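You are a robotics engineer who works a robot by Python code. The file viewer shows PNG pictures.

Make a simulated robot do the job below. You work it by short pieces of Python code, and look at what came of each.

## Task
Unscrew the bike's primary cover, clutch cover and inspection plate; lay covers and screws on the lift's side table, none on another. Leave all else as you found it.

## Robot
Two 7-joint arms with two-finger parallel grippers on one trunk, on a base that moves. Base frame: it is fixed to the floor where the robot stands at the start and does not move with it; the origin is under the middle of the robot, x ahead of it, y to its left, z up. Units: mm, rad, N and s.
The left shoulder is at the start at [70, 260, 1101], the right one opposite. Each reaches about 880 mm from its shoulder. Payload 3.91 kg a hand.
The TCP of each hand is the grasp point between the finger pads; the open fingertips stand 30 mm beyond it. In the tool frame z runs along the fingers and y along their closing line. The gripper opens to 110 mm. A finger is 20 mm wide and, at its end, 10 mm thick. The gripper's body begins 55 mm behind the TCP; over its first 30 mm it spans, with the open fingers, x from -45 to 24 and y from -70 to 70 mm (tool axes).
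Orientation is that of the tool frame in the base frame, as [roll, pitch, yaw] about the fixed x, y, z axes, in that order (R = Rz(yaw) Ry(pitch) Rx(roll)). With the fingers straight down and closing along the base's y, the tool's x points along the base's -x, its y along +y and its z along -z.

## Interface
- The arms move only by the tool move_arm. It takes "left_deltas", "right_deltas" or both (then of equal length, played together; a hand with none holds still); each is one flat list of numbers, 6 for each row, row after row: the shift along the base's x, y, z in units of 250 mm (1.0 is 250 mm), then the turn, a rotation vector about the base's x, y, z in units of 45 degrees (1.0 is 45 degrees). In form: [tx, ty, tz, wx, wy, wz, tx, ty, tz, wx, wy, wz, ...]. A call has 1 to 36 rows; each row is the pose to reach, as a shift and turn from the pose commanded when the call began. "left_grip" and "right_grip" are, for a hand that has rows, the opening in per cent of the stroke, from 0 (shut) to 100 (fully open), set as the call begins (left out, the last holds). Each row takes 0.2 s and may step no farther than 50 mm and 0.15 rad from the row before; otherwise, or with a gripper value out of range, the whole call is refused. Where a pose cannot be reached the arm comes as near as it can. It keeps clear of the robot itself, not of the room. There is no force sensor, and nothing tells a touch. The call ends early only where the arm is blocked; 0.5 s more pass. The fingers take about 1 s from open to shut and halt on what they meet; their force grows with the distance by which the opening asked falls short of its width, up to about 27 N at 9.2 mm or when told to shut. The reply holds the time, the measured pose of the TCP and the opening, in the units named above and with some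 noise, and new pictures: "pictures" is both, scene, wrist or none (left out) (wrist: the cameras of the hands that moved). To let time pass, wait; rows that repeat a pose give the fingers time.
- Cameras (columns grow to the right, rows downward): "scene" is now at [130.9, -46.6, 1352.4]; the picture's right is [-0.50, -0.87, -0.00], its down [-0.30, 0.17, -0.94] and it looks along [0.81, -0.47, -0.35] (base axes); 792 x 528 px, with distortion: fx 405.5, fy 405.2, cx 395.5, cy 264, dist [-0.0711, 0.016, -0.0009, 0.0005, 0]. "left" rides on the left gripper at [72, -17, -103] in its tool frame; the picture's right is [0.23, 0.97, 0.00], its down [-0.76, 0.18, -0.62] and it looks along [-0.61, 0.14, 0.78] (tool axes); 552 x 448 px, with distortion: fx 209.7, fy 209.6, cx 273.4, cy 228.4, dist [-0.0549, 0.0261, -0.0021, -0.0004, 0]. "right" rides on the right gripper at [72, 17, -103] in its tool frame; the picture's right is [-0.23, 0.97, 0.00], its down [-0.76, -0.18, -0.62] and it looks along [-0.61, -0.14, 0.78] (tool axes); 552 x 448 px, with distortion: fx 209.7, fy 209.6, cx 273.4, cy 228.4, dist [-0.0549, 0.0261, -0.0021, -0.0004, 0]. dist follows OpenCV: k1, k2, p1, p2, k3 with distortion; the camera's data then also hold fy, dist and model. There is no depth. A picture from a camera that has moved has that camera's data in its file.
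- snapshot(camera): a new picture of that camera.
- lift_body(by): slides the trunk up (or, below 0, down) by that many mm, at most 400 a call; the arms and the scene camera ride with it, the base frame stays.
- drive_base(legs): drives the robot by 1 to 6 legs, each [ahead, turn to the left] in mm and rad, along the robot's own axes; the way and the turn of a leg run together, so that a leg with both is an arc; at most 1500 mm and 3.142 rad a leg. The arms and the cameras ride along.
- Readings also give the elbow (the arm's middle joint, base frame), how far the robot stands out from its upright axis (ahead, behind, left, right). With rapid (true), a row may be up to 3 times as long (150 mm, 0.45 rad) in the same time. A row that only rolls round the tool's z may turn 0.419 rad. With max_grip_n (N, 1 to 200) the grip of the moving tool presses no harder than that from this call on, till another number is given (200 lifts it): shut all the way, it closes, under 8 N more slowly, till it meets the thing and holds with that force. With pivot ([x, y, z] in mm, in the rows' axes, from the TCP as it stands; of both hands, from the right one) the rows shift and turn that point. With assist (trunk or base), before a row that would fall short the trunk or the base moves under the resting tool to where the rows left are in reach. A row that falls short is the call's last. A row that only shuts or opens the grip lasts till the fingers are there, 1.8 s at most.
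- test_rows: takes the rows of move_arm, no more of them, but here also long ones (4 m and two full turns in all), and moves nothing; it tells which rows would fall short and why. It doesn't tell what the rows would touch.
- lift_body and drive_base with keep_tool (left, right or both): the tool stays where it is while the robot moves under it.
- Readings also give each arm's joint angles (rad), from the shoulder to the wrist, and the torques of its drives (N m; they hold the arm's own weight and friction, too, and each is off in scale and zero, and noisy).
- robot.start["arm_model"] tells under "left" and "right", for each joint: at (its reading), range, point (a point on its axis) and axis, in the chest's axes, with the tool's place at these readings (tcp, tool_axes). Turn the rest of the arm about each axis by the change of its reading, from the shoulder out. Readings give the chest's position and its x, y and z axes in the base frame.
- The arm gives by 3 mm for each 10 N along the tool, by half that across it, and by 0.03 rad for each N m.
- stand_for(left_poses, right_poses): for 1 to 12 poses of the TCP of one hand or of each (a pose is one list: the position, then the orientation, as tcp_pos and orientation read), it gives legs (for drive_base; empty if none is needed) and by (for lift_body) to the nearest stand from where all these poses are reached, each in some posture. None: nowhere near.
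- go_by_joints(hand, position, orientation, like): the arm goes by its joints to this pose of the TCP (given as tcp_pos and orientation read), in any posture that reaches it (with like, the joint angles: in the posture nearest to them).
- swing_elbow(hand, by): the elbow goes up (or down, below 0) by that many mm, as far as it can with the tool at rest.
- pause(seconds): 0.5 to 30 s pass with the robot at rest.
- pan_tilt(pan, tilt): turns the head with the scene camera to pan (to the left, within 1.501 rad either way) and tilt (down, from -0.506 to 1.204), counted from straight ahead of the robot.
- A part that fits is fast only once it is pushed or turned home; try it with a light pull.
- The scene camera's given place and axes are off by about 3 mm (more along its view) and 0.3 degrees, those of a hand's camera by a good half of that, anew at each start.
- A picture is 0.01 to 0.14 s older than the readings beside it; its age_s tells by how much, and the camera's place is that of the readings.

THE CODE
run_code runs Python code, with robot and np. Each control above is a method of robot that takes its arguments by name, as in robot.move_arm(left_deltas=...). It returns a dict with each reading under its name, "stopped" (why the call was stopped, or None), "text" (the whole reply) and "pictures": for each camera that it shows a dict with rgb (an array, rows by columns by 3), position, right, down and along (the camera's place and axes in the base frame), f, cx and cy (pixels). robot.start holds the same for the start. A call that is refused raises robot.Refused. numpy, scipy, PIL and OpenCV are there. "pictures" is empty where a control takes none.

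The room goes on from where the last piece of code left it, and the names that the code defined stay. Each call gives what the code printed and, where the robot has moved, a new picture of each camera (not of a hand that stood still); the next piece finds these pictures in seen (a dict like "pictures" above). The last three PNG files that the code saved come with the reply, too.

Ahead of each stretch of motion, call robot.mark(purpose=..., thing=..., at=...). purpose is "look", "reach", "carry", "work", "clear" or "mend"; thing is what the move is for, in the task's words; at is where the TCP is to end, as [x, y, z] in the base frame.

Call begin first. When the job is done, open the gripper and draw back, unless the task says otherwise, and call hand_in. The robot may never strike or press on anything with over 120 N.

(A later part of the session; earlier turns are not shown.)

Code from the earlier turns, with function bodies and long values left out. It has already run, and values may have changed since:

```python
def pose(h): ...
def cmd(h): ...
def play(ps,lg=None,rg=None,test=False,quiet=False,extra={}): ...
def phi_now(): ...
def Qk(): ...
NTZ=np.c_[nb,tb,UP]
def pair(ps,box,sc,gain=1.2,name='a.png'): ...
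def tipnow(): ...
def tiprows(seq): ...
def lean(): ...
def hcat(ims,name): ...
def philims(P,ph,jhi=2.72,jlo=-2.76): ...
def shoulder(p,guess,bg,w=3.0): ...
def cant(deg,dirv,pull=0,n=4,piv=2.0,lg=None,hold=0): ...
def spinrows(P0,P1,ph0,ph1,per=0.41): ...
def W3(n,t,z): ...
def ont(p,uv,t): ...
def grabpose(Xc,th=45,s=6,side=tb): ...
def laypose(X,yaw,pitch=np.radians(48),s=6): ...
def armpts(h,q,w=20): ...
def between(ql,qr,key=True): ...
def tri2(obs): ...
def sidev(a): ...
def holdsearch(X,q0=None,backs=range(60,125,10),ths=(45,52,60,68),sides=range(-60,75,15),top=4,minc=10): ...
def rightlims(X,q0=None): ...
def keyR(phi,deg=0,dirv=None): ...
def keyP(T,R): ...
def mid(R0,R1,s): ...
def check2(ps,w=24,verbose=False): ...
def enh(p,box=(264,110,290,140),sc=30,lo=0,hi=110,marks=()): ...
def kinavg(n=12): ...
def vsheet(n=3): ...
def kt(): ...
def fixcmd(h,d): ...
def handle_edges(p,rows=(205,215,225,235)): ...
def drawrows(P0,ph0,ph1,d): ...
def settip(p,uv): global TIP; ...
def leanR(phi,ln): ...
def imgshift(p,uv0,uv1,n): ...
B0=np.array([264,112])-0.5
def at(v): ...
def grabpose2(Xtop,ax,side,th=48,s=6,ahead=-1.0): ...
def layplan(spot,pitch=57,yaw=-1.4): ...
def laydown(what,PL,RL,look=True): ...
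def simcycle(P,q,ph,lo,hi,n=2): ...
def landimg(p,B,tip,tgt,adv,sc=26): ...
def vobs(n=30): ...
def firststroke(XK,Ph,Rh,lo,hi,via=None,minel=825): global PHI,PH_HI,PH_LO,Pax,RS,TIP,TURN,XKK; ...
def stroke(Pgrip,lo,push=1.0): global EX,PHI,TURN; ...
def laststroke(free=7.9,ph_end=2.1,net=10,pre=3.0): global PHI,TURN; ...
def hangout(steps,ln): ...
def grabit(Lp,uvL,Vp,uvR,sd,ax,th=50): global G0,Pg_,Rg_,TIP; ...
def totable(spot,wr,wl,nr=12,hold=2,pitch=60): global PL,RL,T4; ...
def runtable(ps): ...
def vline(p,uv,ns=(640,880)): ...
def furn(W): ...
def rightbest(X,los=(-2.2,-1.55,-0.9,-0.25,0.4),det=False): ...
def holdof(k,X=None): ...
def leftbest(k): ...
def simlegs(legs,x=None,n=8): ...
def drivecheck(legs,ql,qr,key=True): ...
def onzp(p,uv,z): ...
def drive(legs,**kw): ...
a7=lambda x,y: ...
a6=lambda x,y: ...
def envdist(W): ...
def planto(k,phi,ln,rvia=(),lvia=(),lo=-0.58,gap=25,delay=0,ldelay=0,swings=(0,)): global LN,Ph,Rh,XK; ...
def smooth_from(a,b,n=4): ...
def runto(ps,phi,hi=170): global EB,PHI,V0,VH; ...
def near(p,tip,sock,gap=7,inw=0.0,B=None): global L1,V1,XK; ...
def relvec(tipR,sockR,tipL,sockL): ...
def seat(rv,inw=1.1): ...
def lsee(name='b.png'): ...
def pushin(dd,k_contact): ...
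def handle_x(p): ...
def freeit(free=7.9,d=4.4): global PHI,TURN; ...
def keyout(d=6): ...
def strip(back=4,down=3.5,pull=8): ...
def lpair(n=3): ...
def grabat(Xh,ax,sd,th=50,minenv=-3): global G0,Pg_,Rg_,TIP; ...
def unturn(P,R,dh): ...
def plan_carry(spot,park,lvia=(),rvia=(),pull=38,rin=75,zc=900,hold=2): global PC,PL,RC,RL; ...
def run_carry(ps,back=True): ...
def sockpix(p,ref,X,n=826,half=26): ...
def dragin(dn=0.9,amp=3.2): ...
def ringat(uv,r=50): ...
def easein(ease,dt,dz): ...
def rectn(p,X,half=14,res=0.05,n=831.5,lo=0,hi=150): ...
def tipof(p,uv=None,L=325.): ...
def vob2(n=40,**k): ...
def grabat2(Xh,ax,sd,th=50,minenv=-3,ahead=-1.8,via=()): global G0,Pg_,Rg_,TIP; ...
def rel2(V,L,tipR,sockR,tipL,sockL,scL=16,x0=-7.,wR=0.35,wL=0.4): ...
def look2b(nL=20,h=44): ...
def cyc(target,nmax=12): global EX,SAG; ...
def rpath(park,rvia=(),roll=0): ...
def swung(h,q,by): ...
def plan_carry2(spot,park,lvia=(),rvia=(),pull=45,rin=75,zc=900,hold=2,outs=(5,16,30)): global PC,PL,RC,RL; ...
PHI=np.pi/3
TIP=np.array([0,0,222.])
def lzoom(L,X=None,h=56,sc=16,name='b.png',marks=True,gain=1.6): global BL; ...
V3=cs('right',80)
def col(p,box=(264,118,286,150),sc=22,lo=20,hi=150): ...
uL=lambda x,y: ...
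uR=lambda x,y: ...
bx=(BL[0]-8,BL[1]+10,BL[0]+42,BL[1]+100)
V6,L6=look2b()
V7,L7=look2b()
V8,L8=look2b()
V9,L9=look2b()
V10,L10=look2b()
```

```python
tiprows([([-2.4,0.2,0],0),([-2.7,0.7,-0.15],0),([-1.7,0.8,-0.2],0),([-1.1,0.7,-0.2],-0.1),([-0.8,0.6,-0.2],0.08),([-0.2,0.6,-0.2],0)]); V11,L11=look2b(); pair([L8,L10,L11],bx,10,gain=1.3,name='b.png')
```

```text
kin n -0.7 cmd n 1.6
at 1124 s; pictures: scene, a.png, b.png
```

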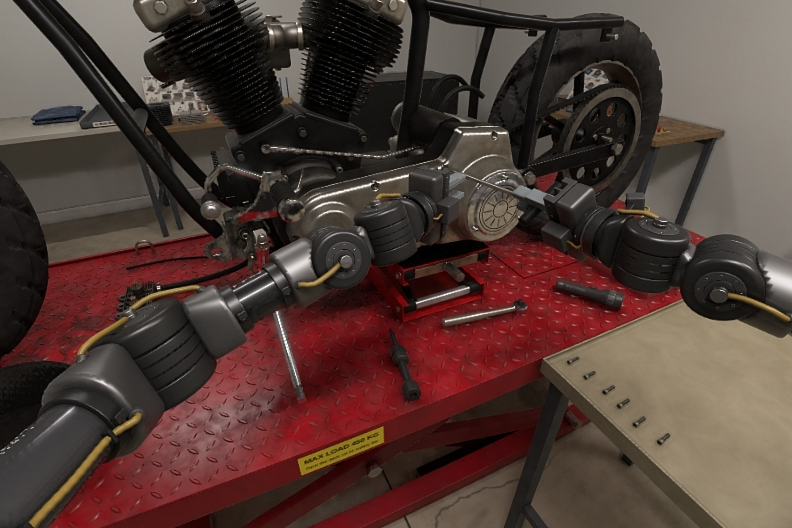

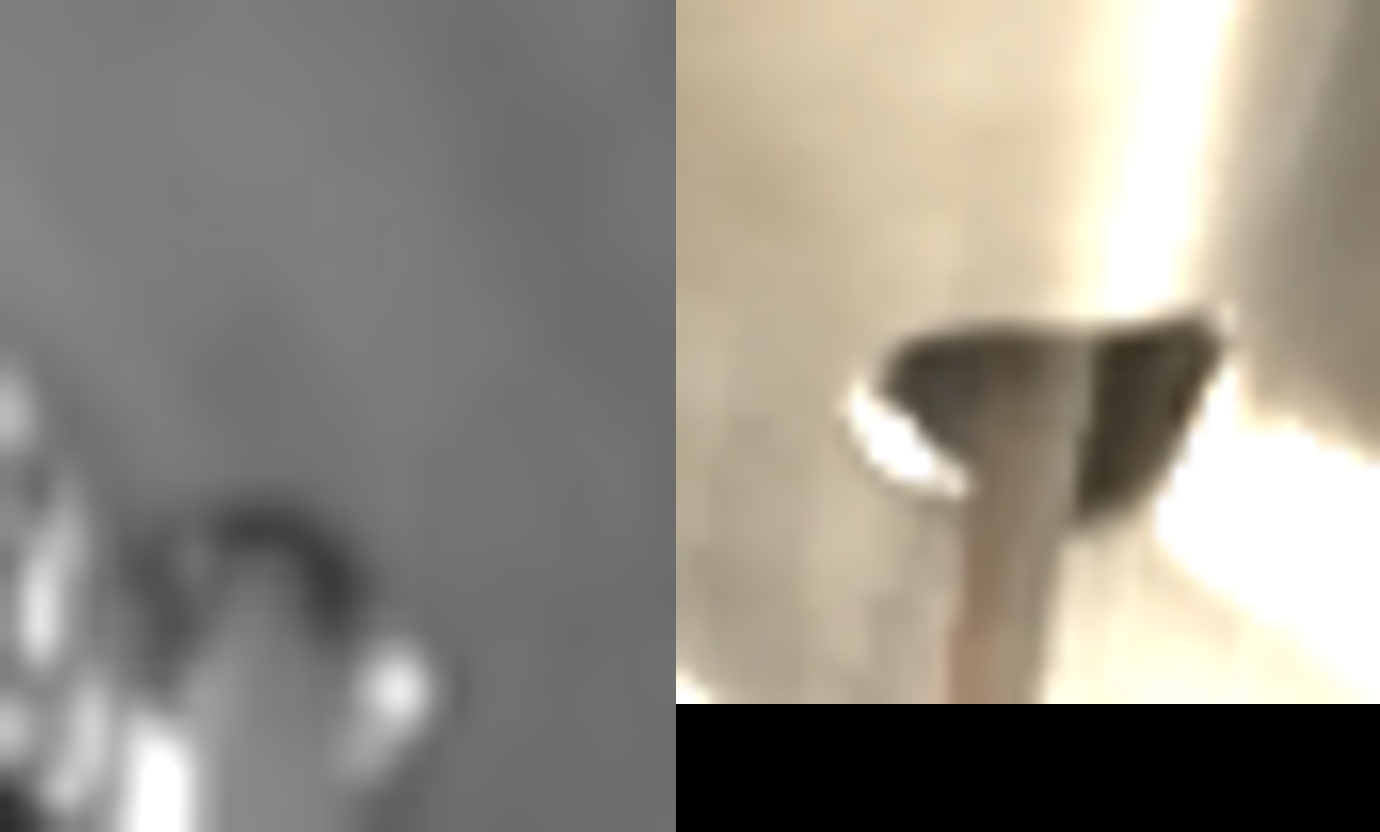

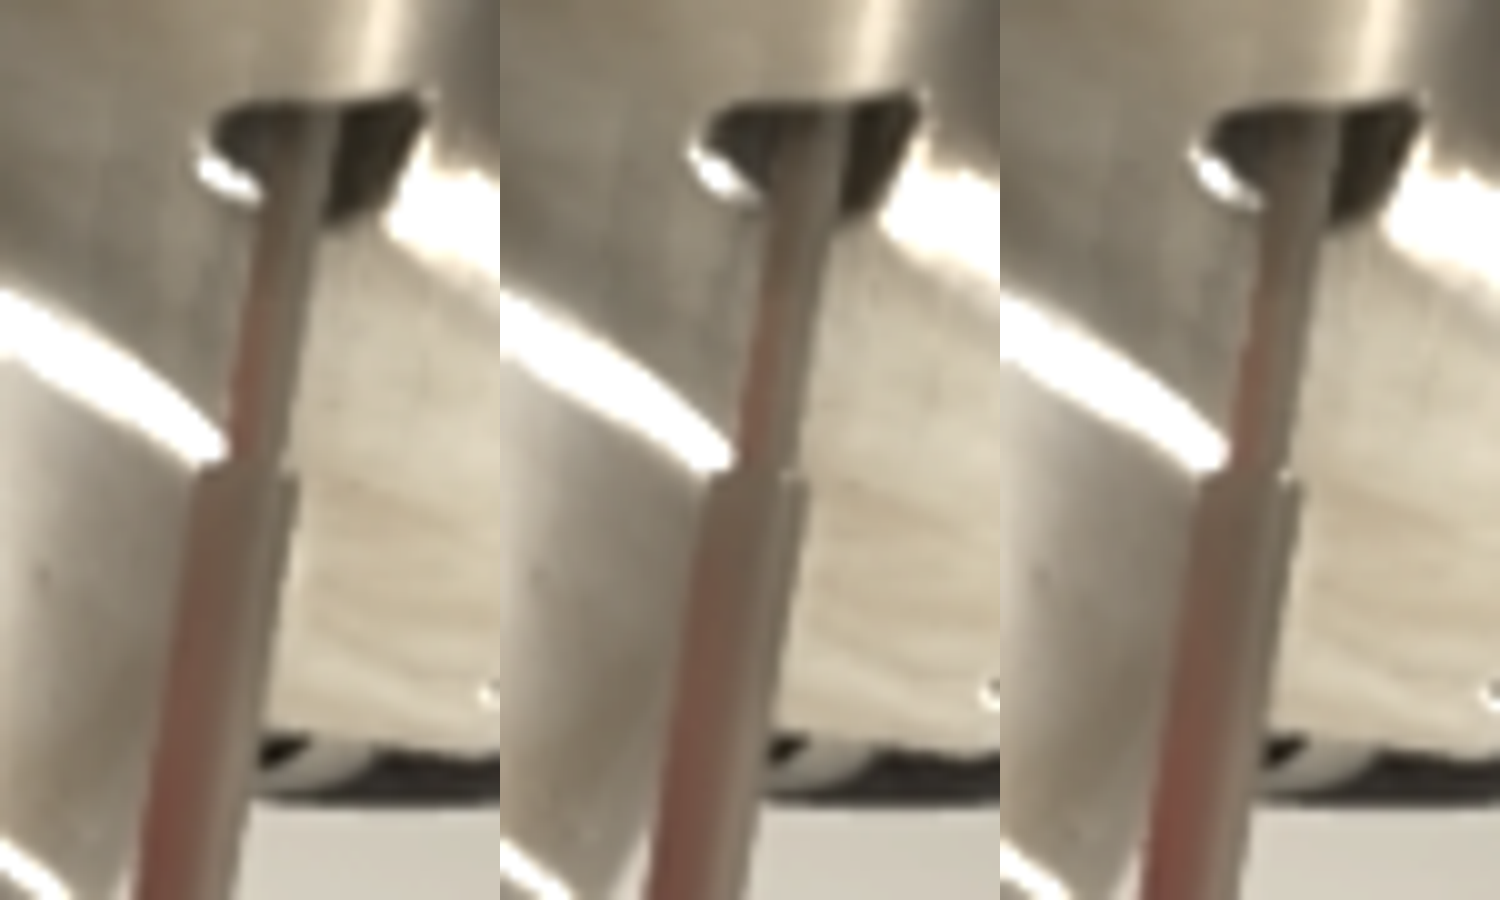

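```python
tiprows([([-0.6,-0.9,0.7],0),([-1.5,-1.0,0.8],-0.07),([-2.0,-1.0,0.8],-0.17),([-2.3,-1.0,0.8],-0.26),([-2.2,-1.0,0.8],-0.1),([-1.8,-1.0,0.8],0.08),([-0.6,-0.9,0.7],0)]); V12,L12=look2b(); pair([L10,L11,L12],bx,10,gain=1.3,name='b.png')
```

```text
kin n 0.8 cmd n 1.0
at 1126 s; pictures: scene, a.png, b.png
```

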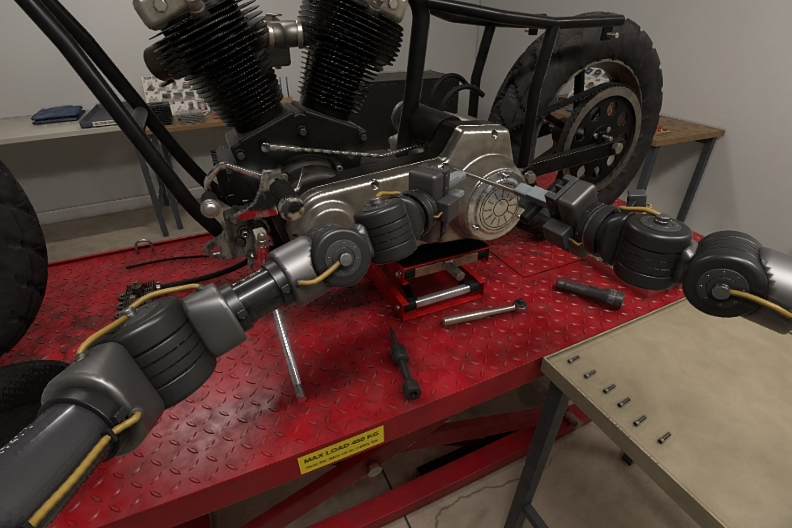

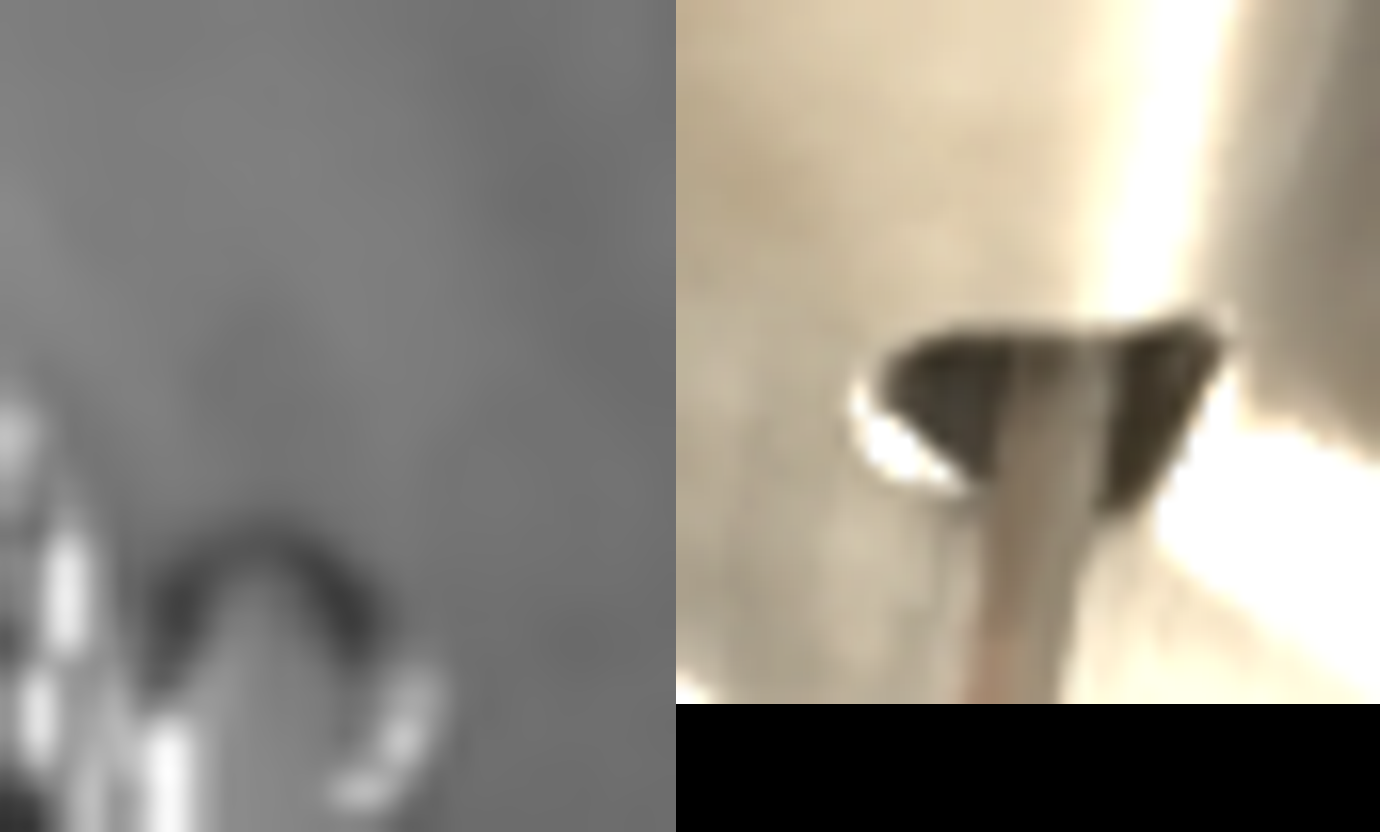

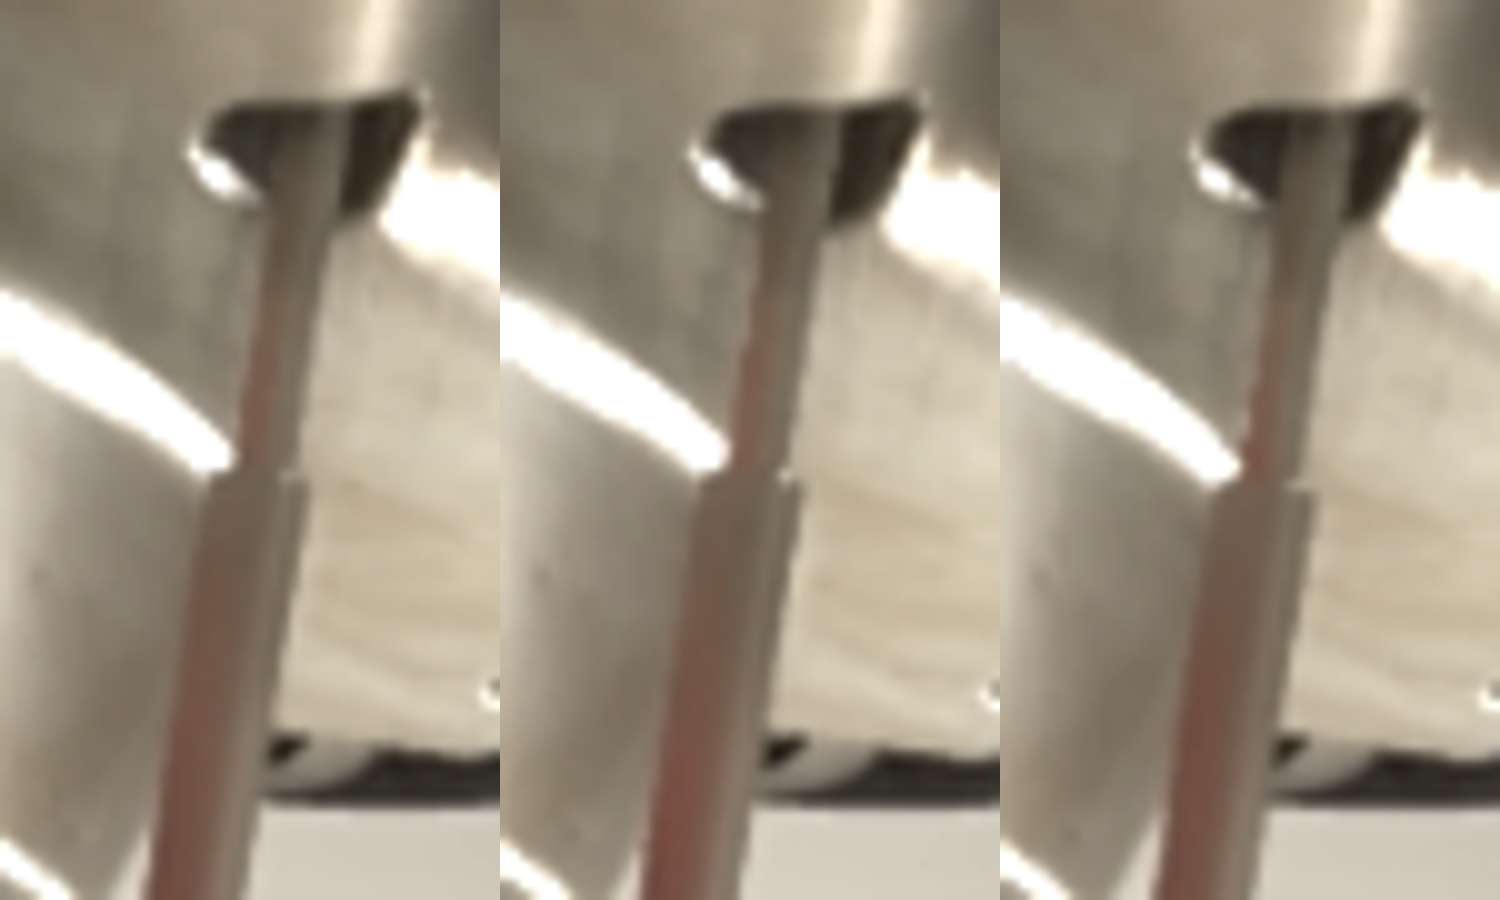

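```python
tiprows([([-2.4,0.2,0],0),([-2.6,1.7,-0.5],0),([-2.0,2.0,-0.55],0),([-0.2,2.0,-0.55],0)]); V13,L13=look2b(); pair([L11,L12,L13],bx,10,gain=1.3,name='b.png')
```

```text
kin n 0.7 cmd n 0.8
at 1127 s; pictures: scene, a.png, b.png
```

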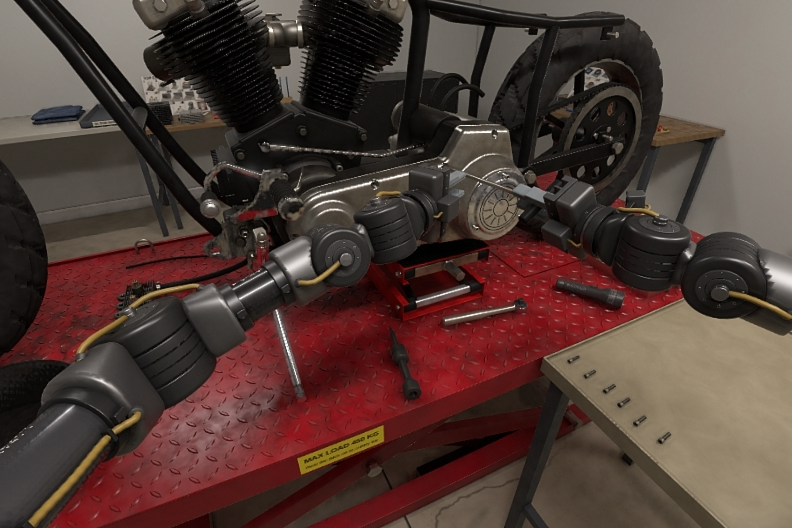

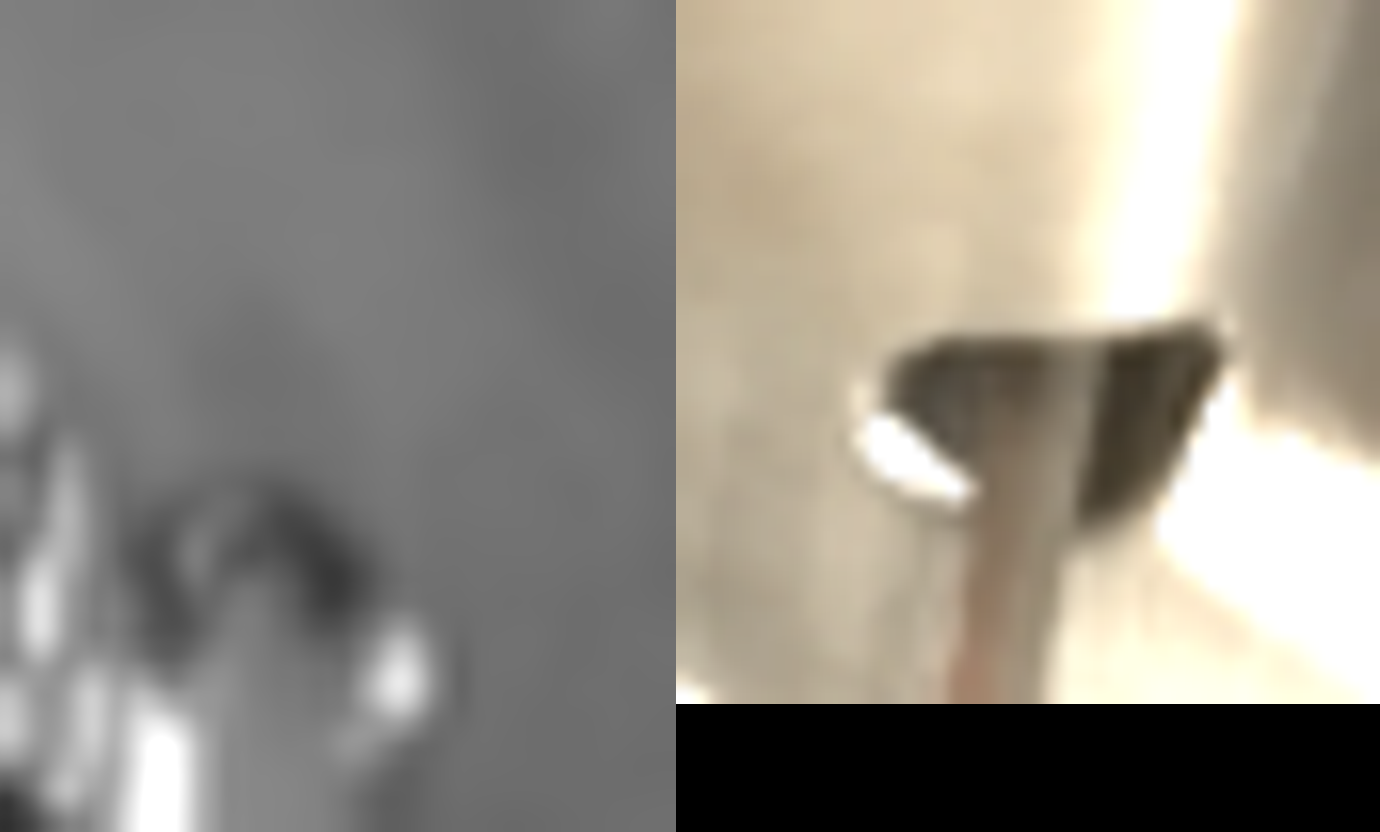

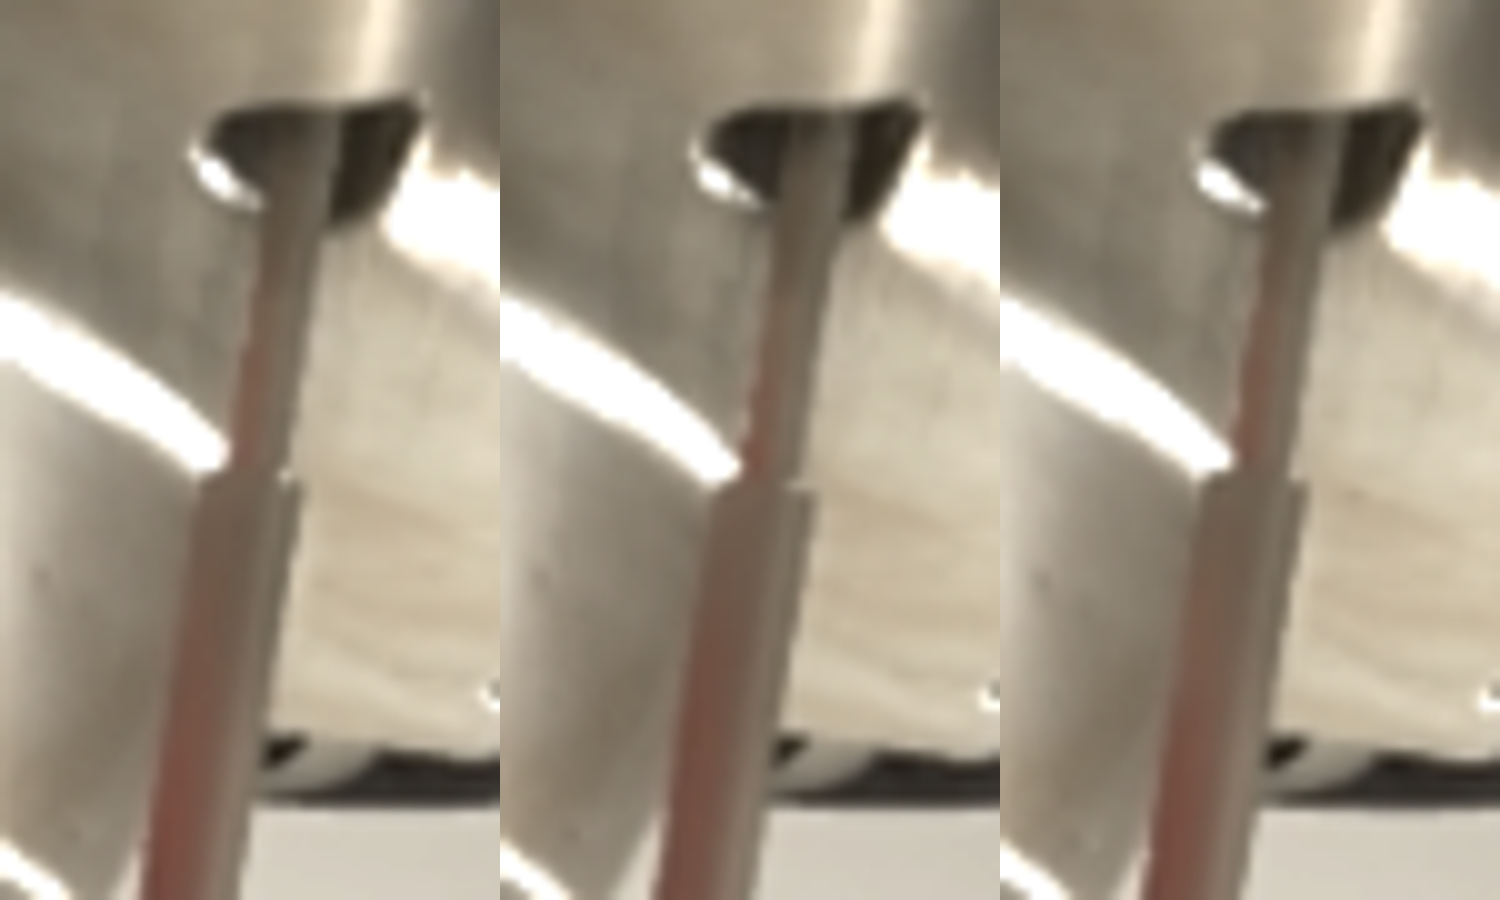

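```python
tiprows([([0,-1.0,0.5],0),([0.1,-1.9,0.85],-0.05),([0.3,-2.7,1.0],-0.18),([0.3,-3.3,1.1],-0.28),([0.4,-3.5,1.1],-0.12),([0.6,-3.5,1.1],0.1),([1.2,-3.4,1.05],0.05),([2.4,-3.2,1.0],0)]); V14,L14=look2b(); pair([L12,L13,L14],bx,10,gain=1.3,name='b.png')
```

```text
kin n 1.3 cmd n 3.2
at 1129 s; pictures: scene, right, a.png, b.png
```

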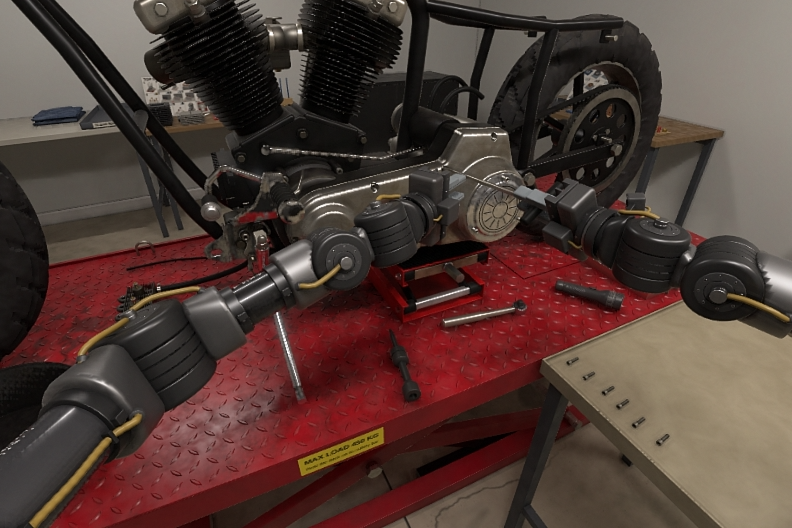

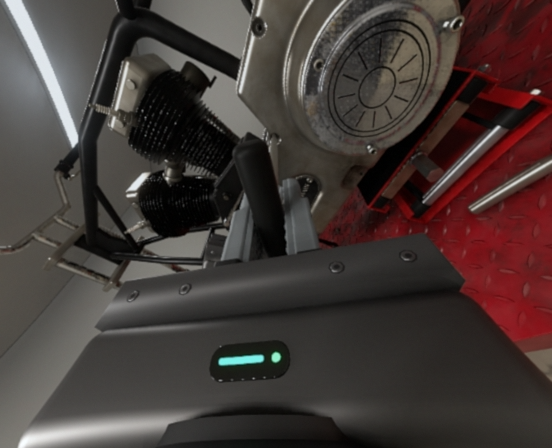

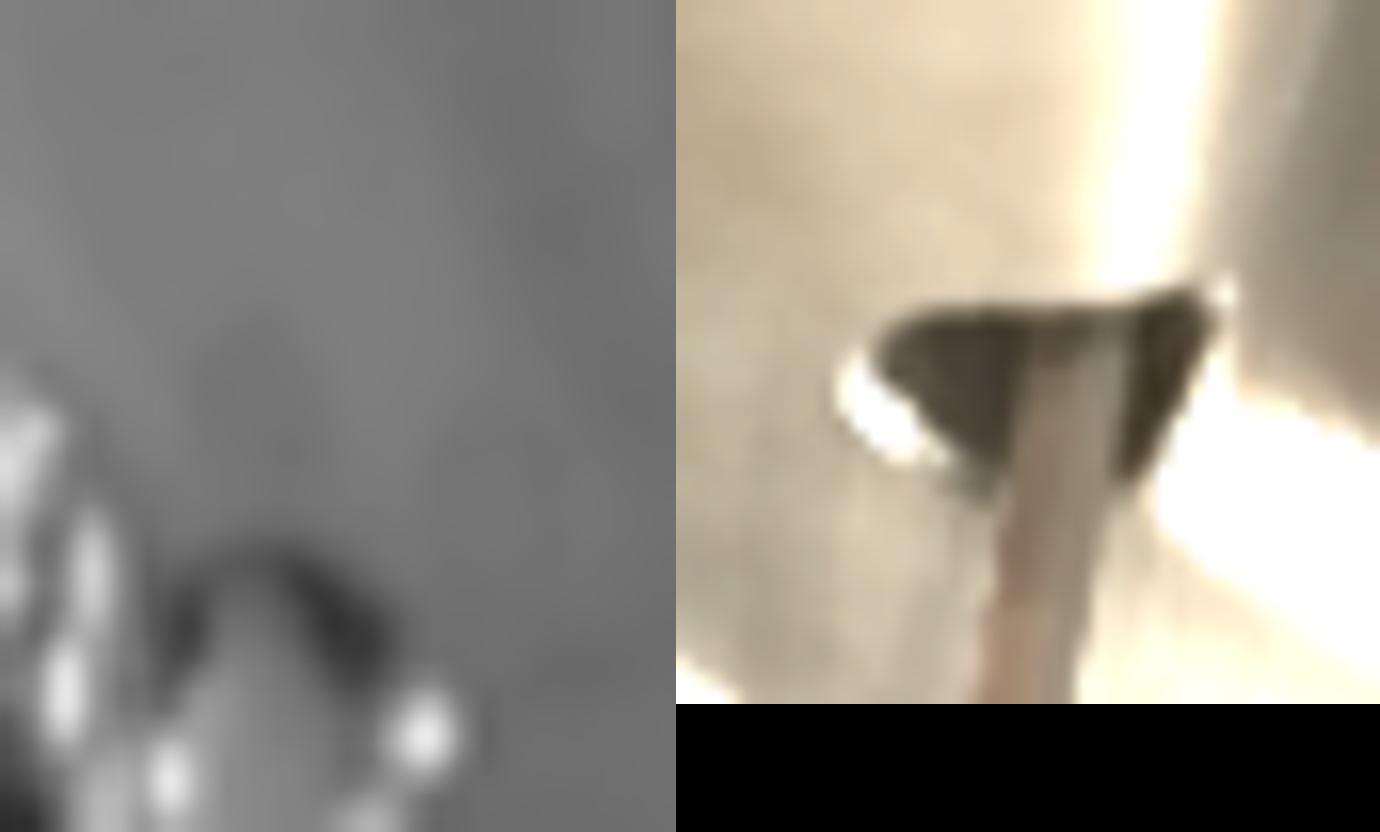

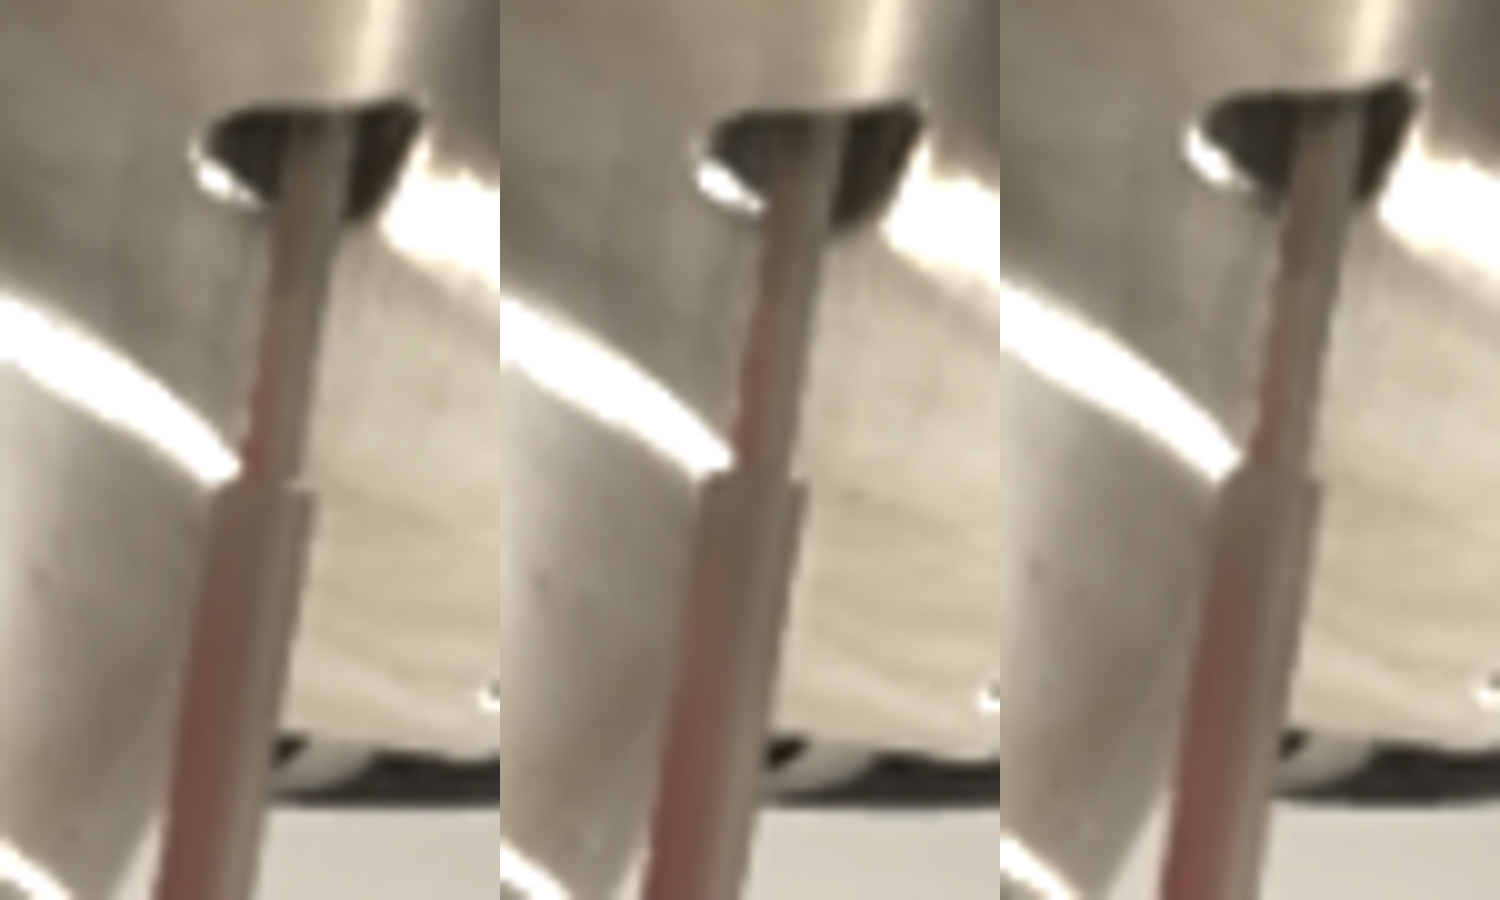

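```python
def relean(d,ln,n=3,first=(-4,0,0)):
    P,R=cmd('right'); T=P+R@TIP; R1=leanR(PHI,ln); out=[(T+NTZ@np.array(first,float)-R@TIP,R)]
    for s in np.arange(1,n+1)/n:
        Rn=mid(R,R1,s); out.append((T+NTZ@(np.array(first)+(np.array(d,float)-first)*s)-Rn@TIP,Rn))
    return play({'right':out},quiet=True)
Pq,Rq=pose('right'); old=TIP.copy(); T0=tipnow(); settip(V14,B0+np.array([258,612])/26); print(TIP,phi_now())
LN=np.array([-3.5,-6.0]); relean([-5.0,1.5,-0.5],LN); V15,L15=look2b(); pair([L13,L14,L15],bx,10,gain=1.3,name='b.png'); print(lean())
```

```text
[-10.208  -1.297 222.   ] 1.046265290767163
kin n -2.0 cmd n -2.7
[-3.5 -6. ]
at 1131 s; pictures: scene, right, a.png, b.png
```

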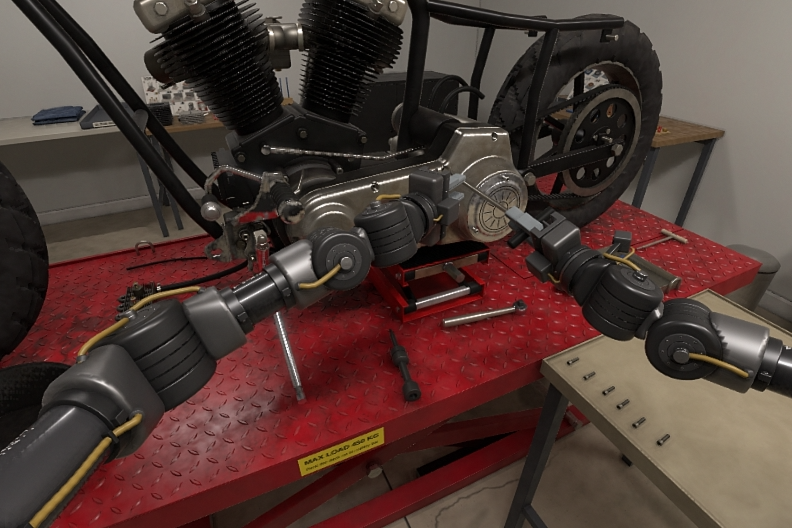

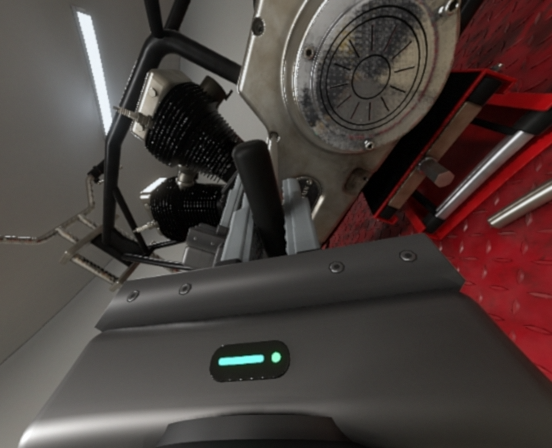

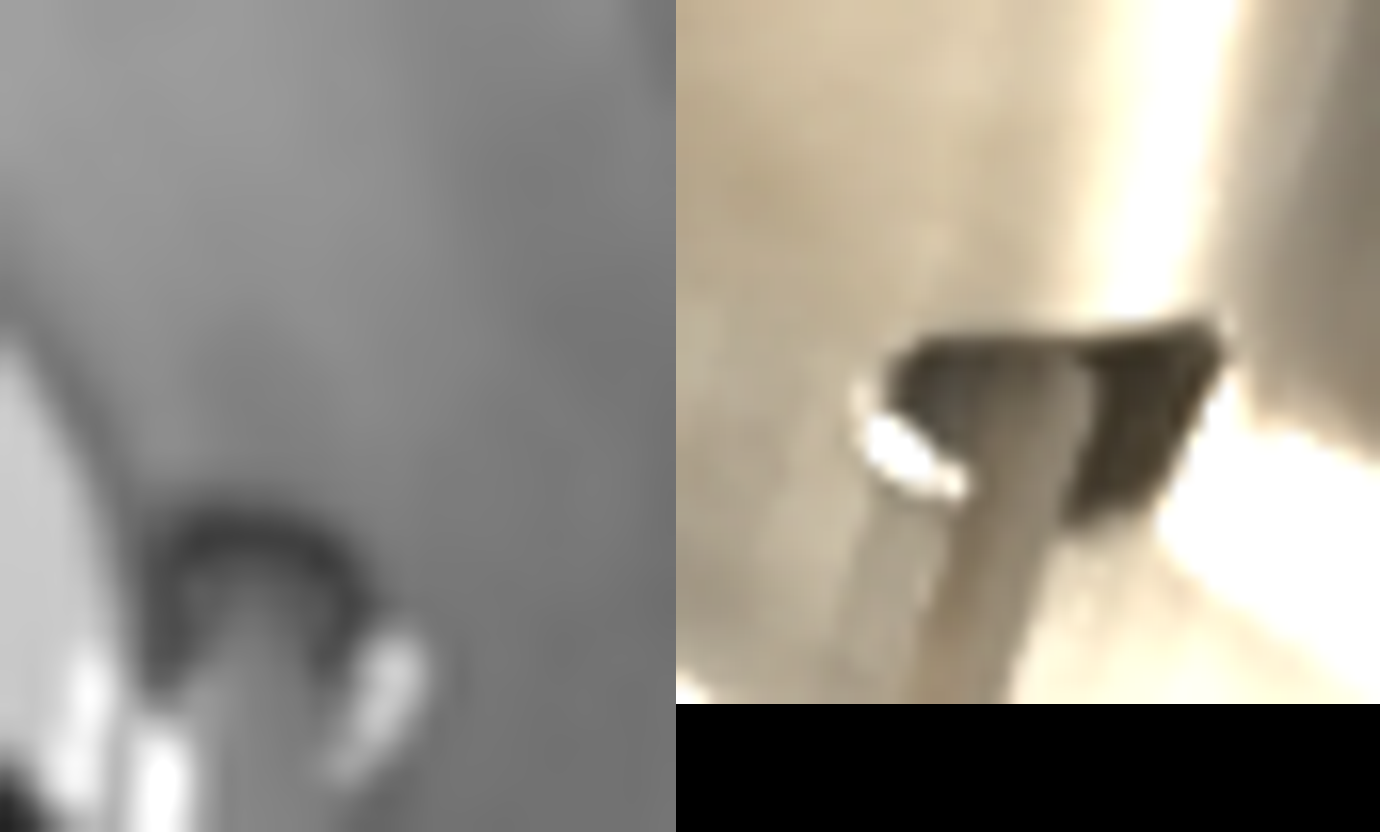

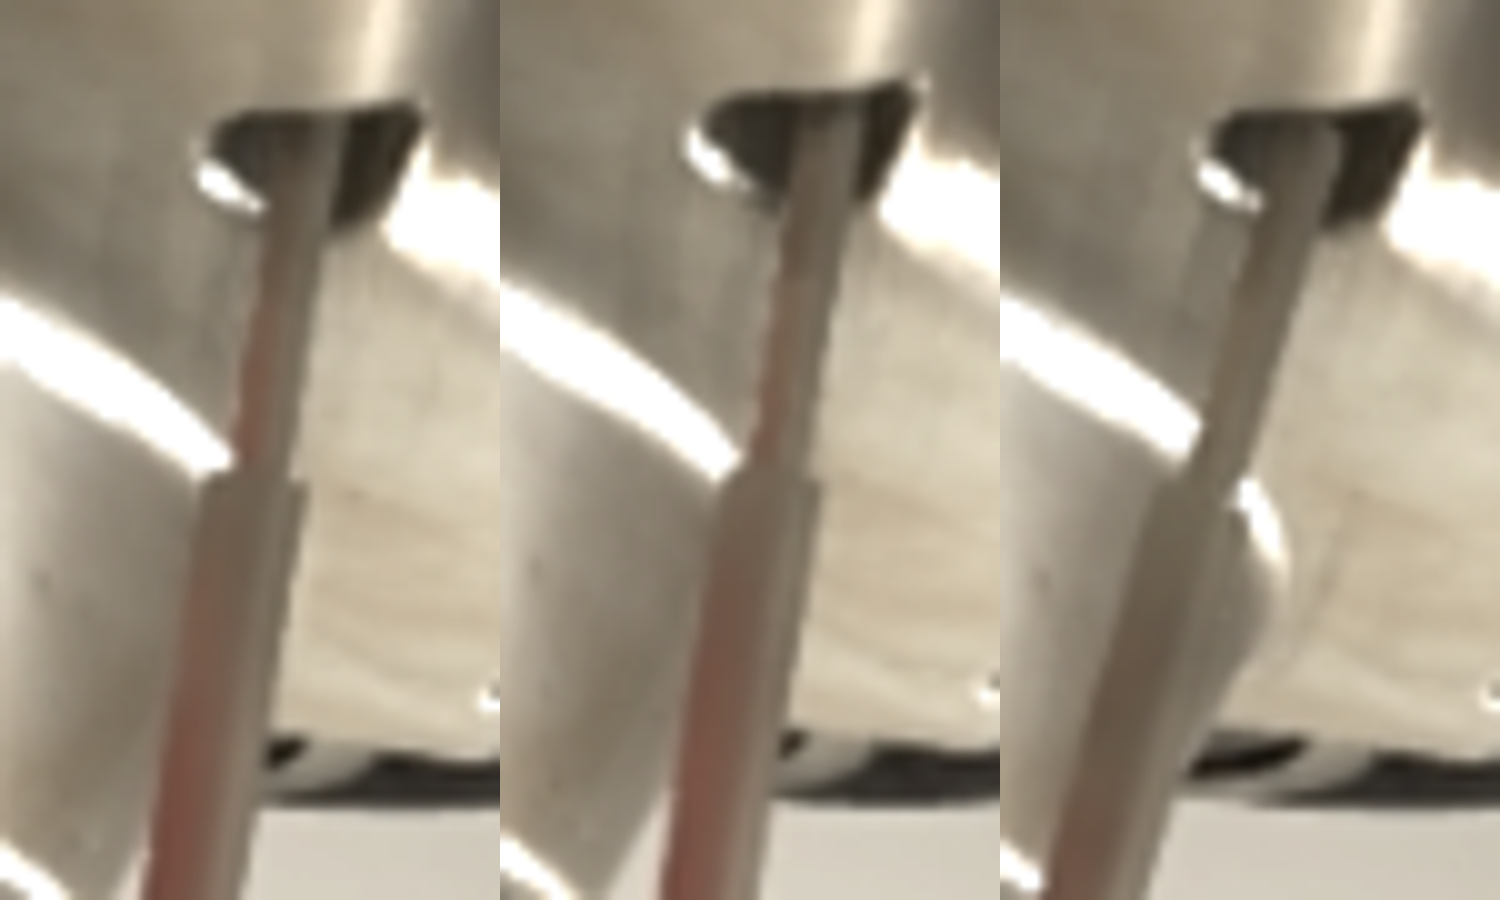

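```python
dd=np.r_[0,LN/np.linalg.norm(LN)]
tiprows([([0.3,-0.2,1.1],0),([1.5,-0.3,1.4],0),([3.0,-0.3,1.4],0)]); V16,L16=look2b()
tiprows([(dd*1.0,0),(dd*2.0,0),(dd*2.8+[0.2,0,0],0)]); V17,L17=look2b(); pair([L15,L16,L17],bx,10,gain=1.3,name='b.png')
hcat([col(p,box=(264,124,286,148)) for p in(V15,V16,V17)],'a.png')
```

```text
kin n 0.1 cmd n 0.3
kin n 0.3 cmd n 0.5
at 1132 s; pictures: scene, right, b.png, a.png
```

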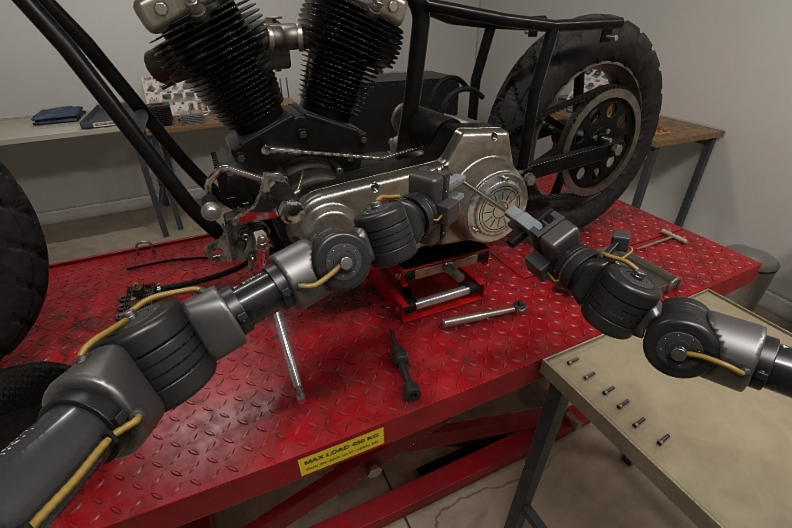

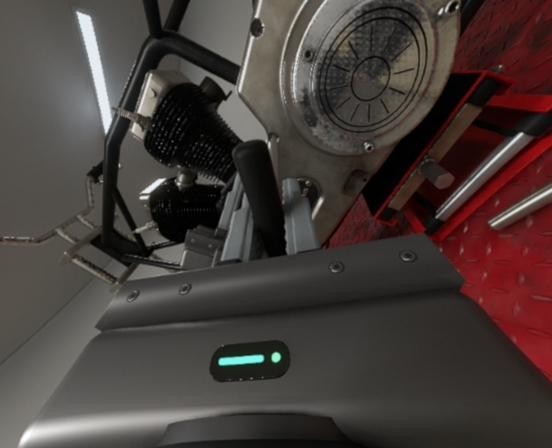

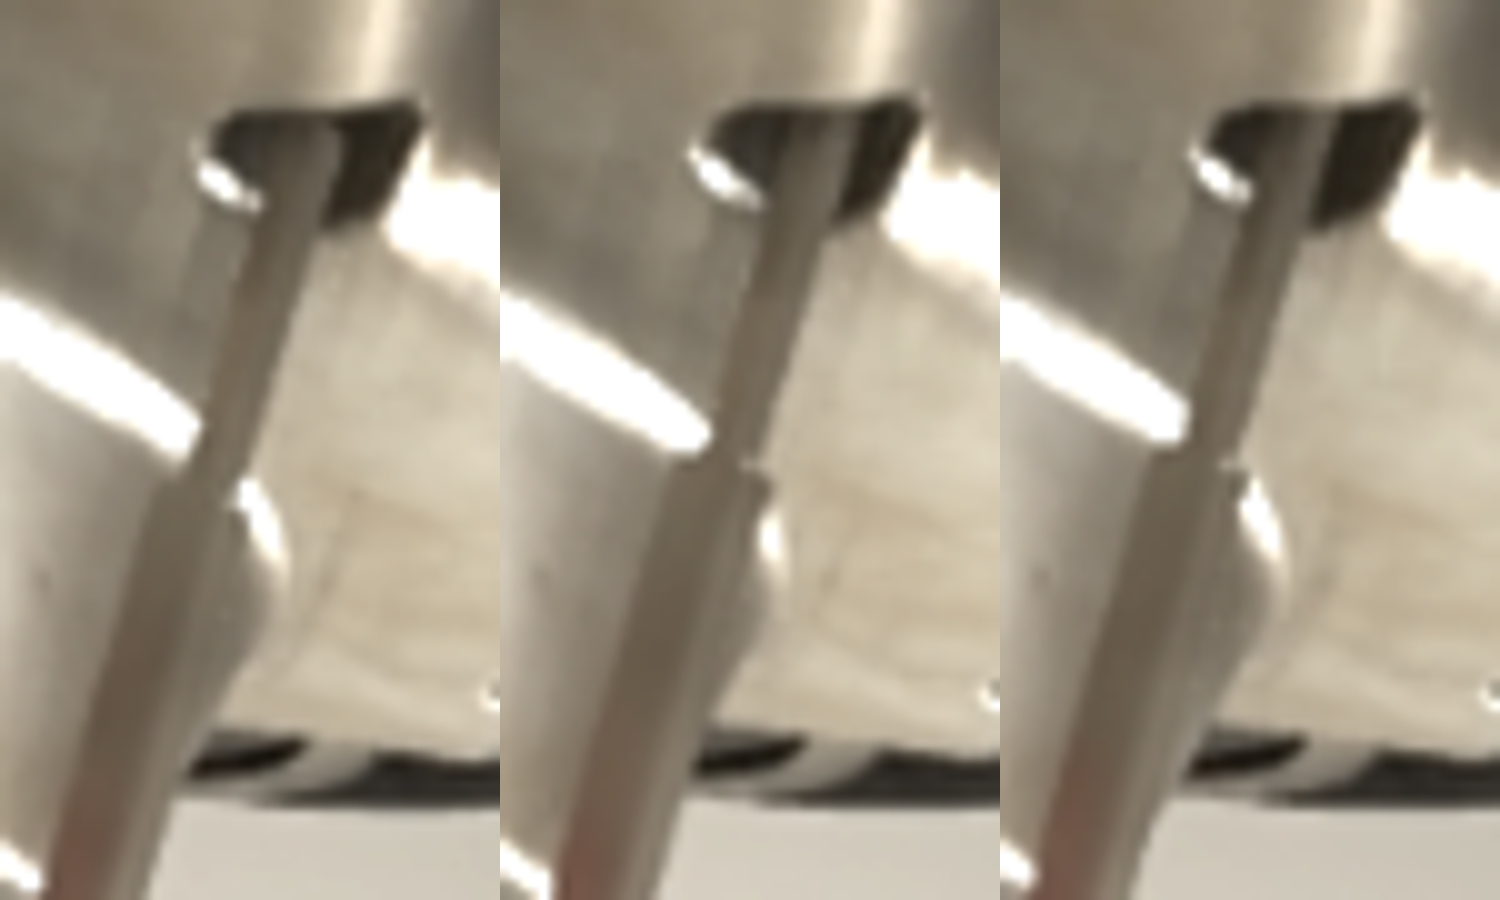

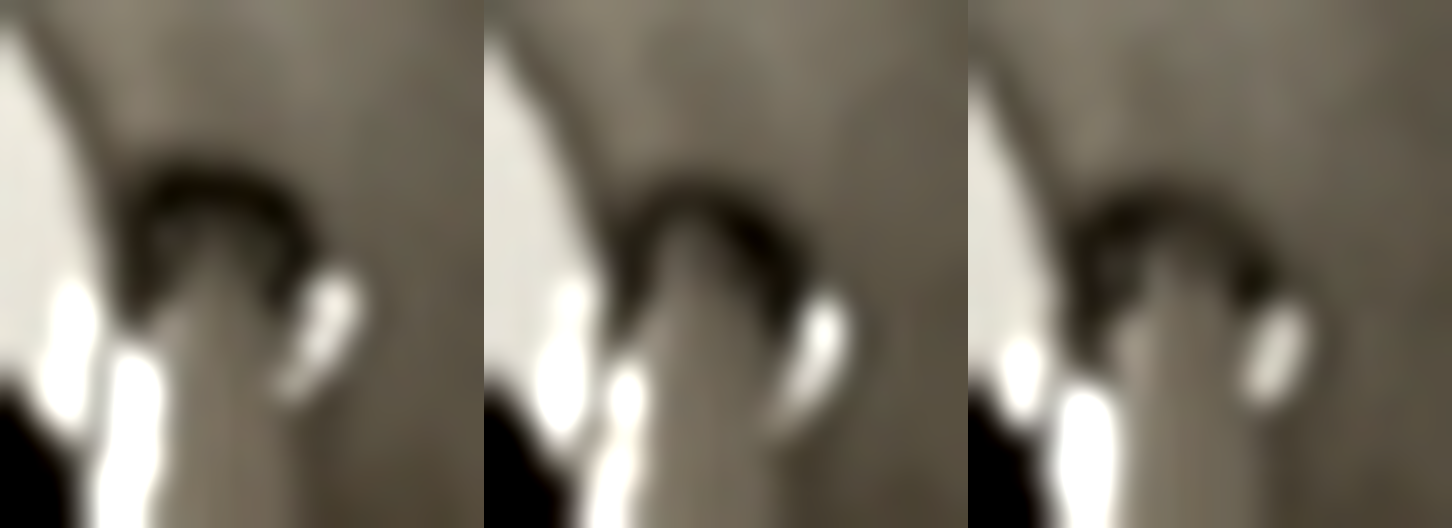

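```python
tiprows([([0.3,0,0],-0.12),([0.5,0,0.1],-0.24),([0.7,0.1,0.2],-0.08),([1.0,0.1,0.3],0.1),([1.5,0.2,0.4],0.18),([2.3,0.2,0.5],0)]); V18,L18=look2b(); pair([L16,L17,L18],bx,10,gain=1.3,name='b.png')
hcat([col(p,box=(264,124,286,148)) for p in(V16,V17,V18)],'a.png')
```

```text
kin n 0.4 cmd n 2.8
at 1134 s; pictures: scene, b.png, a.png
```

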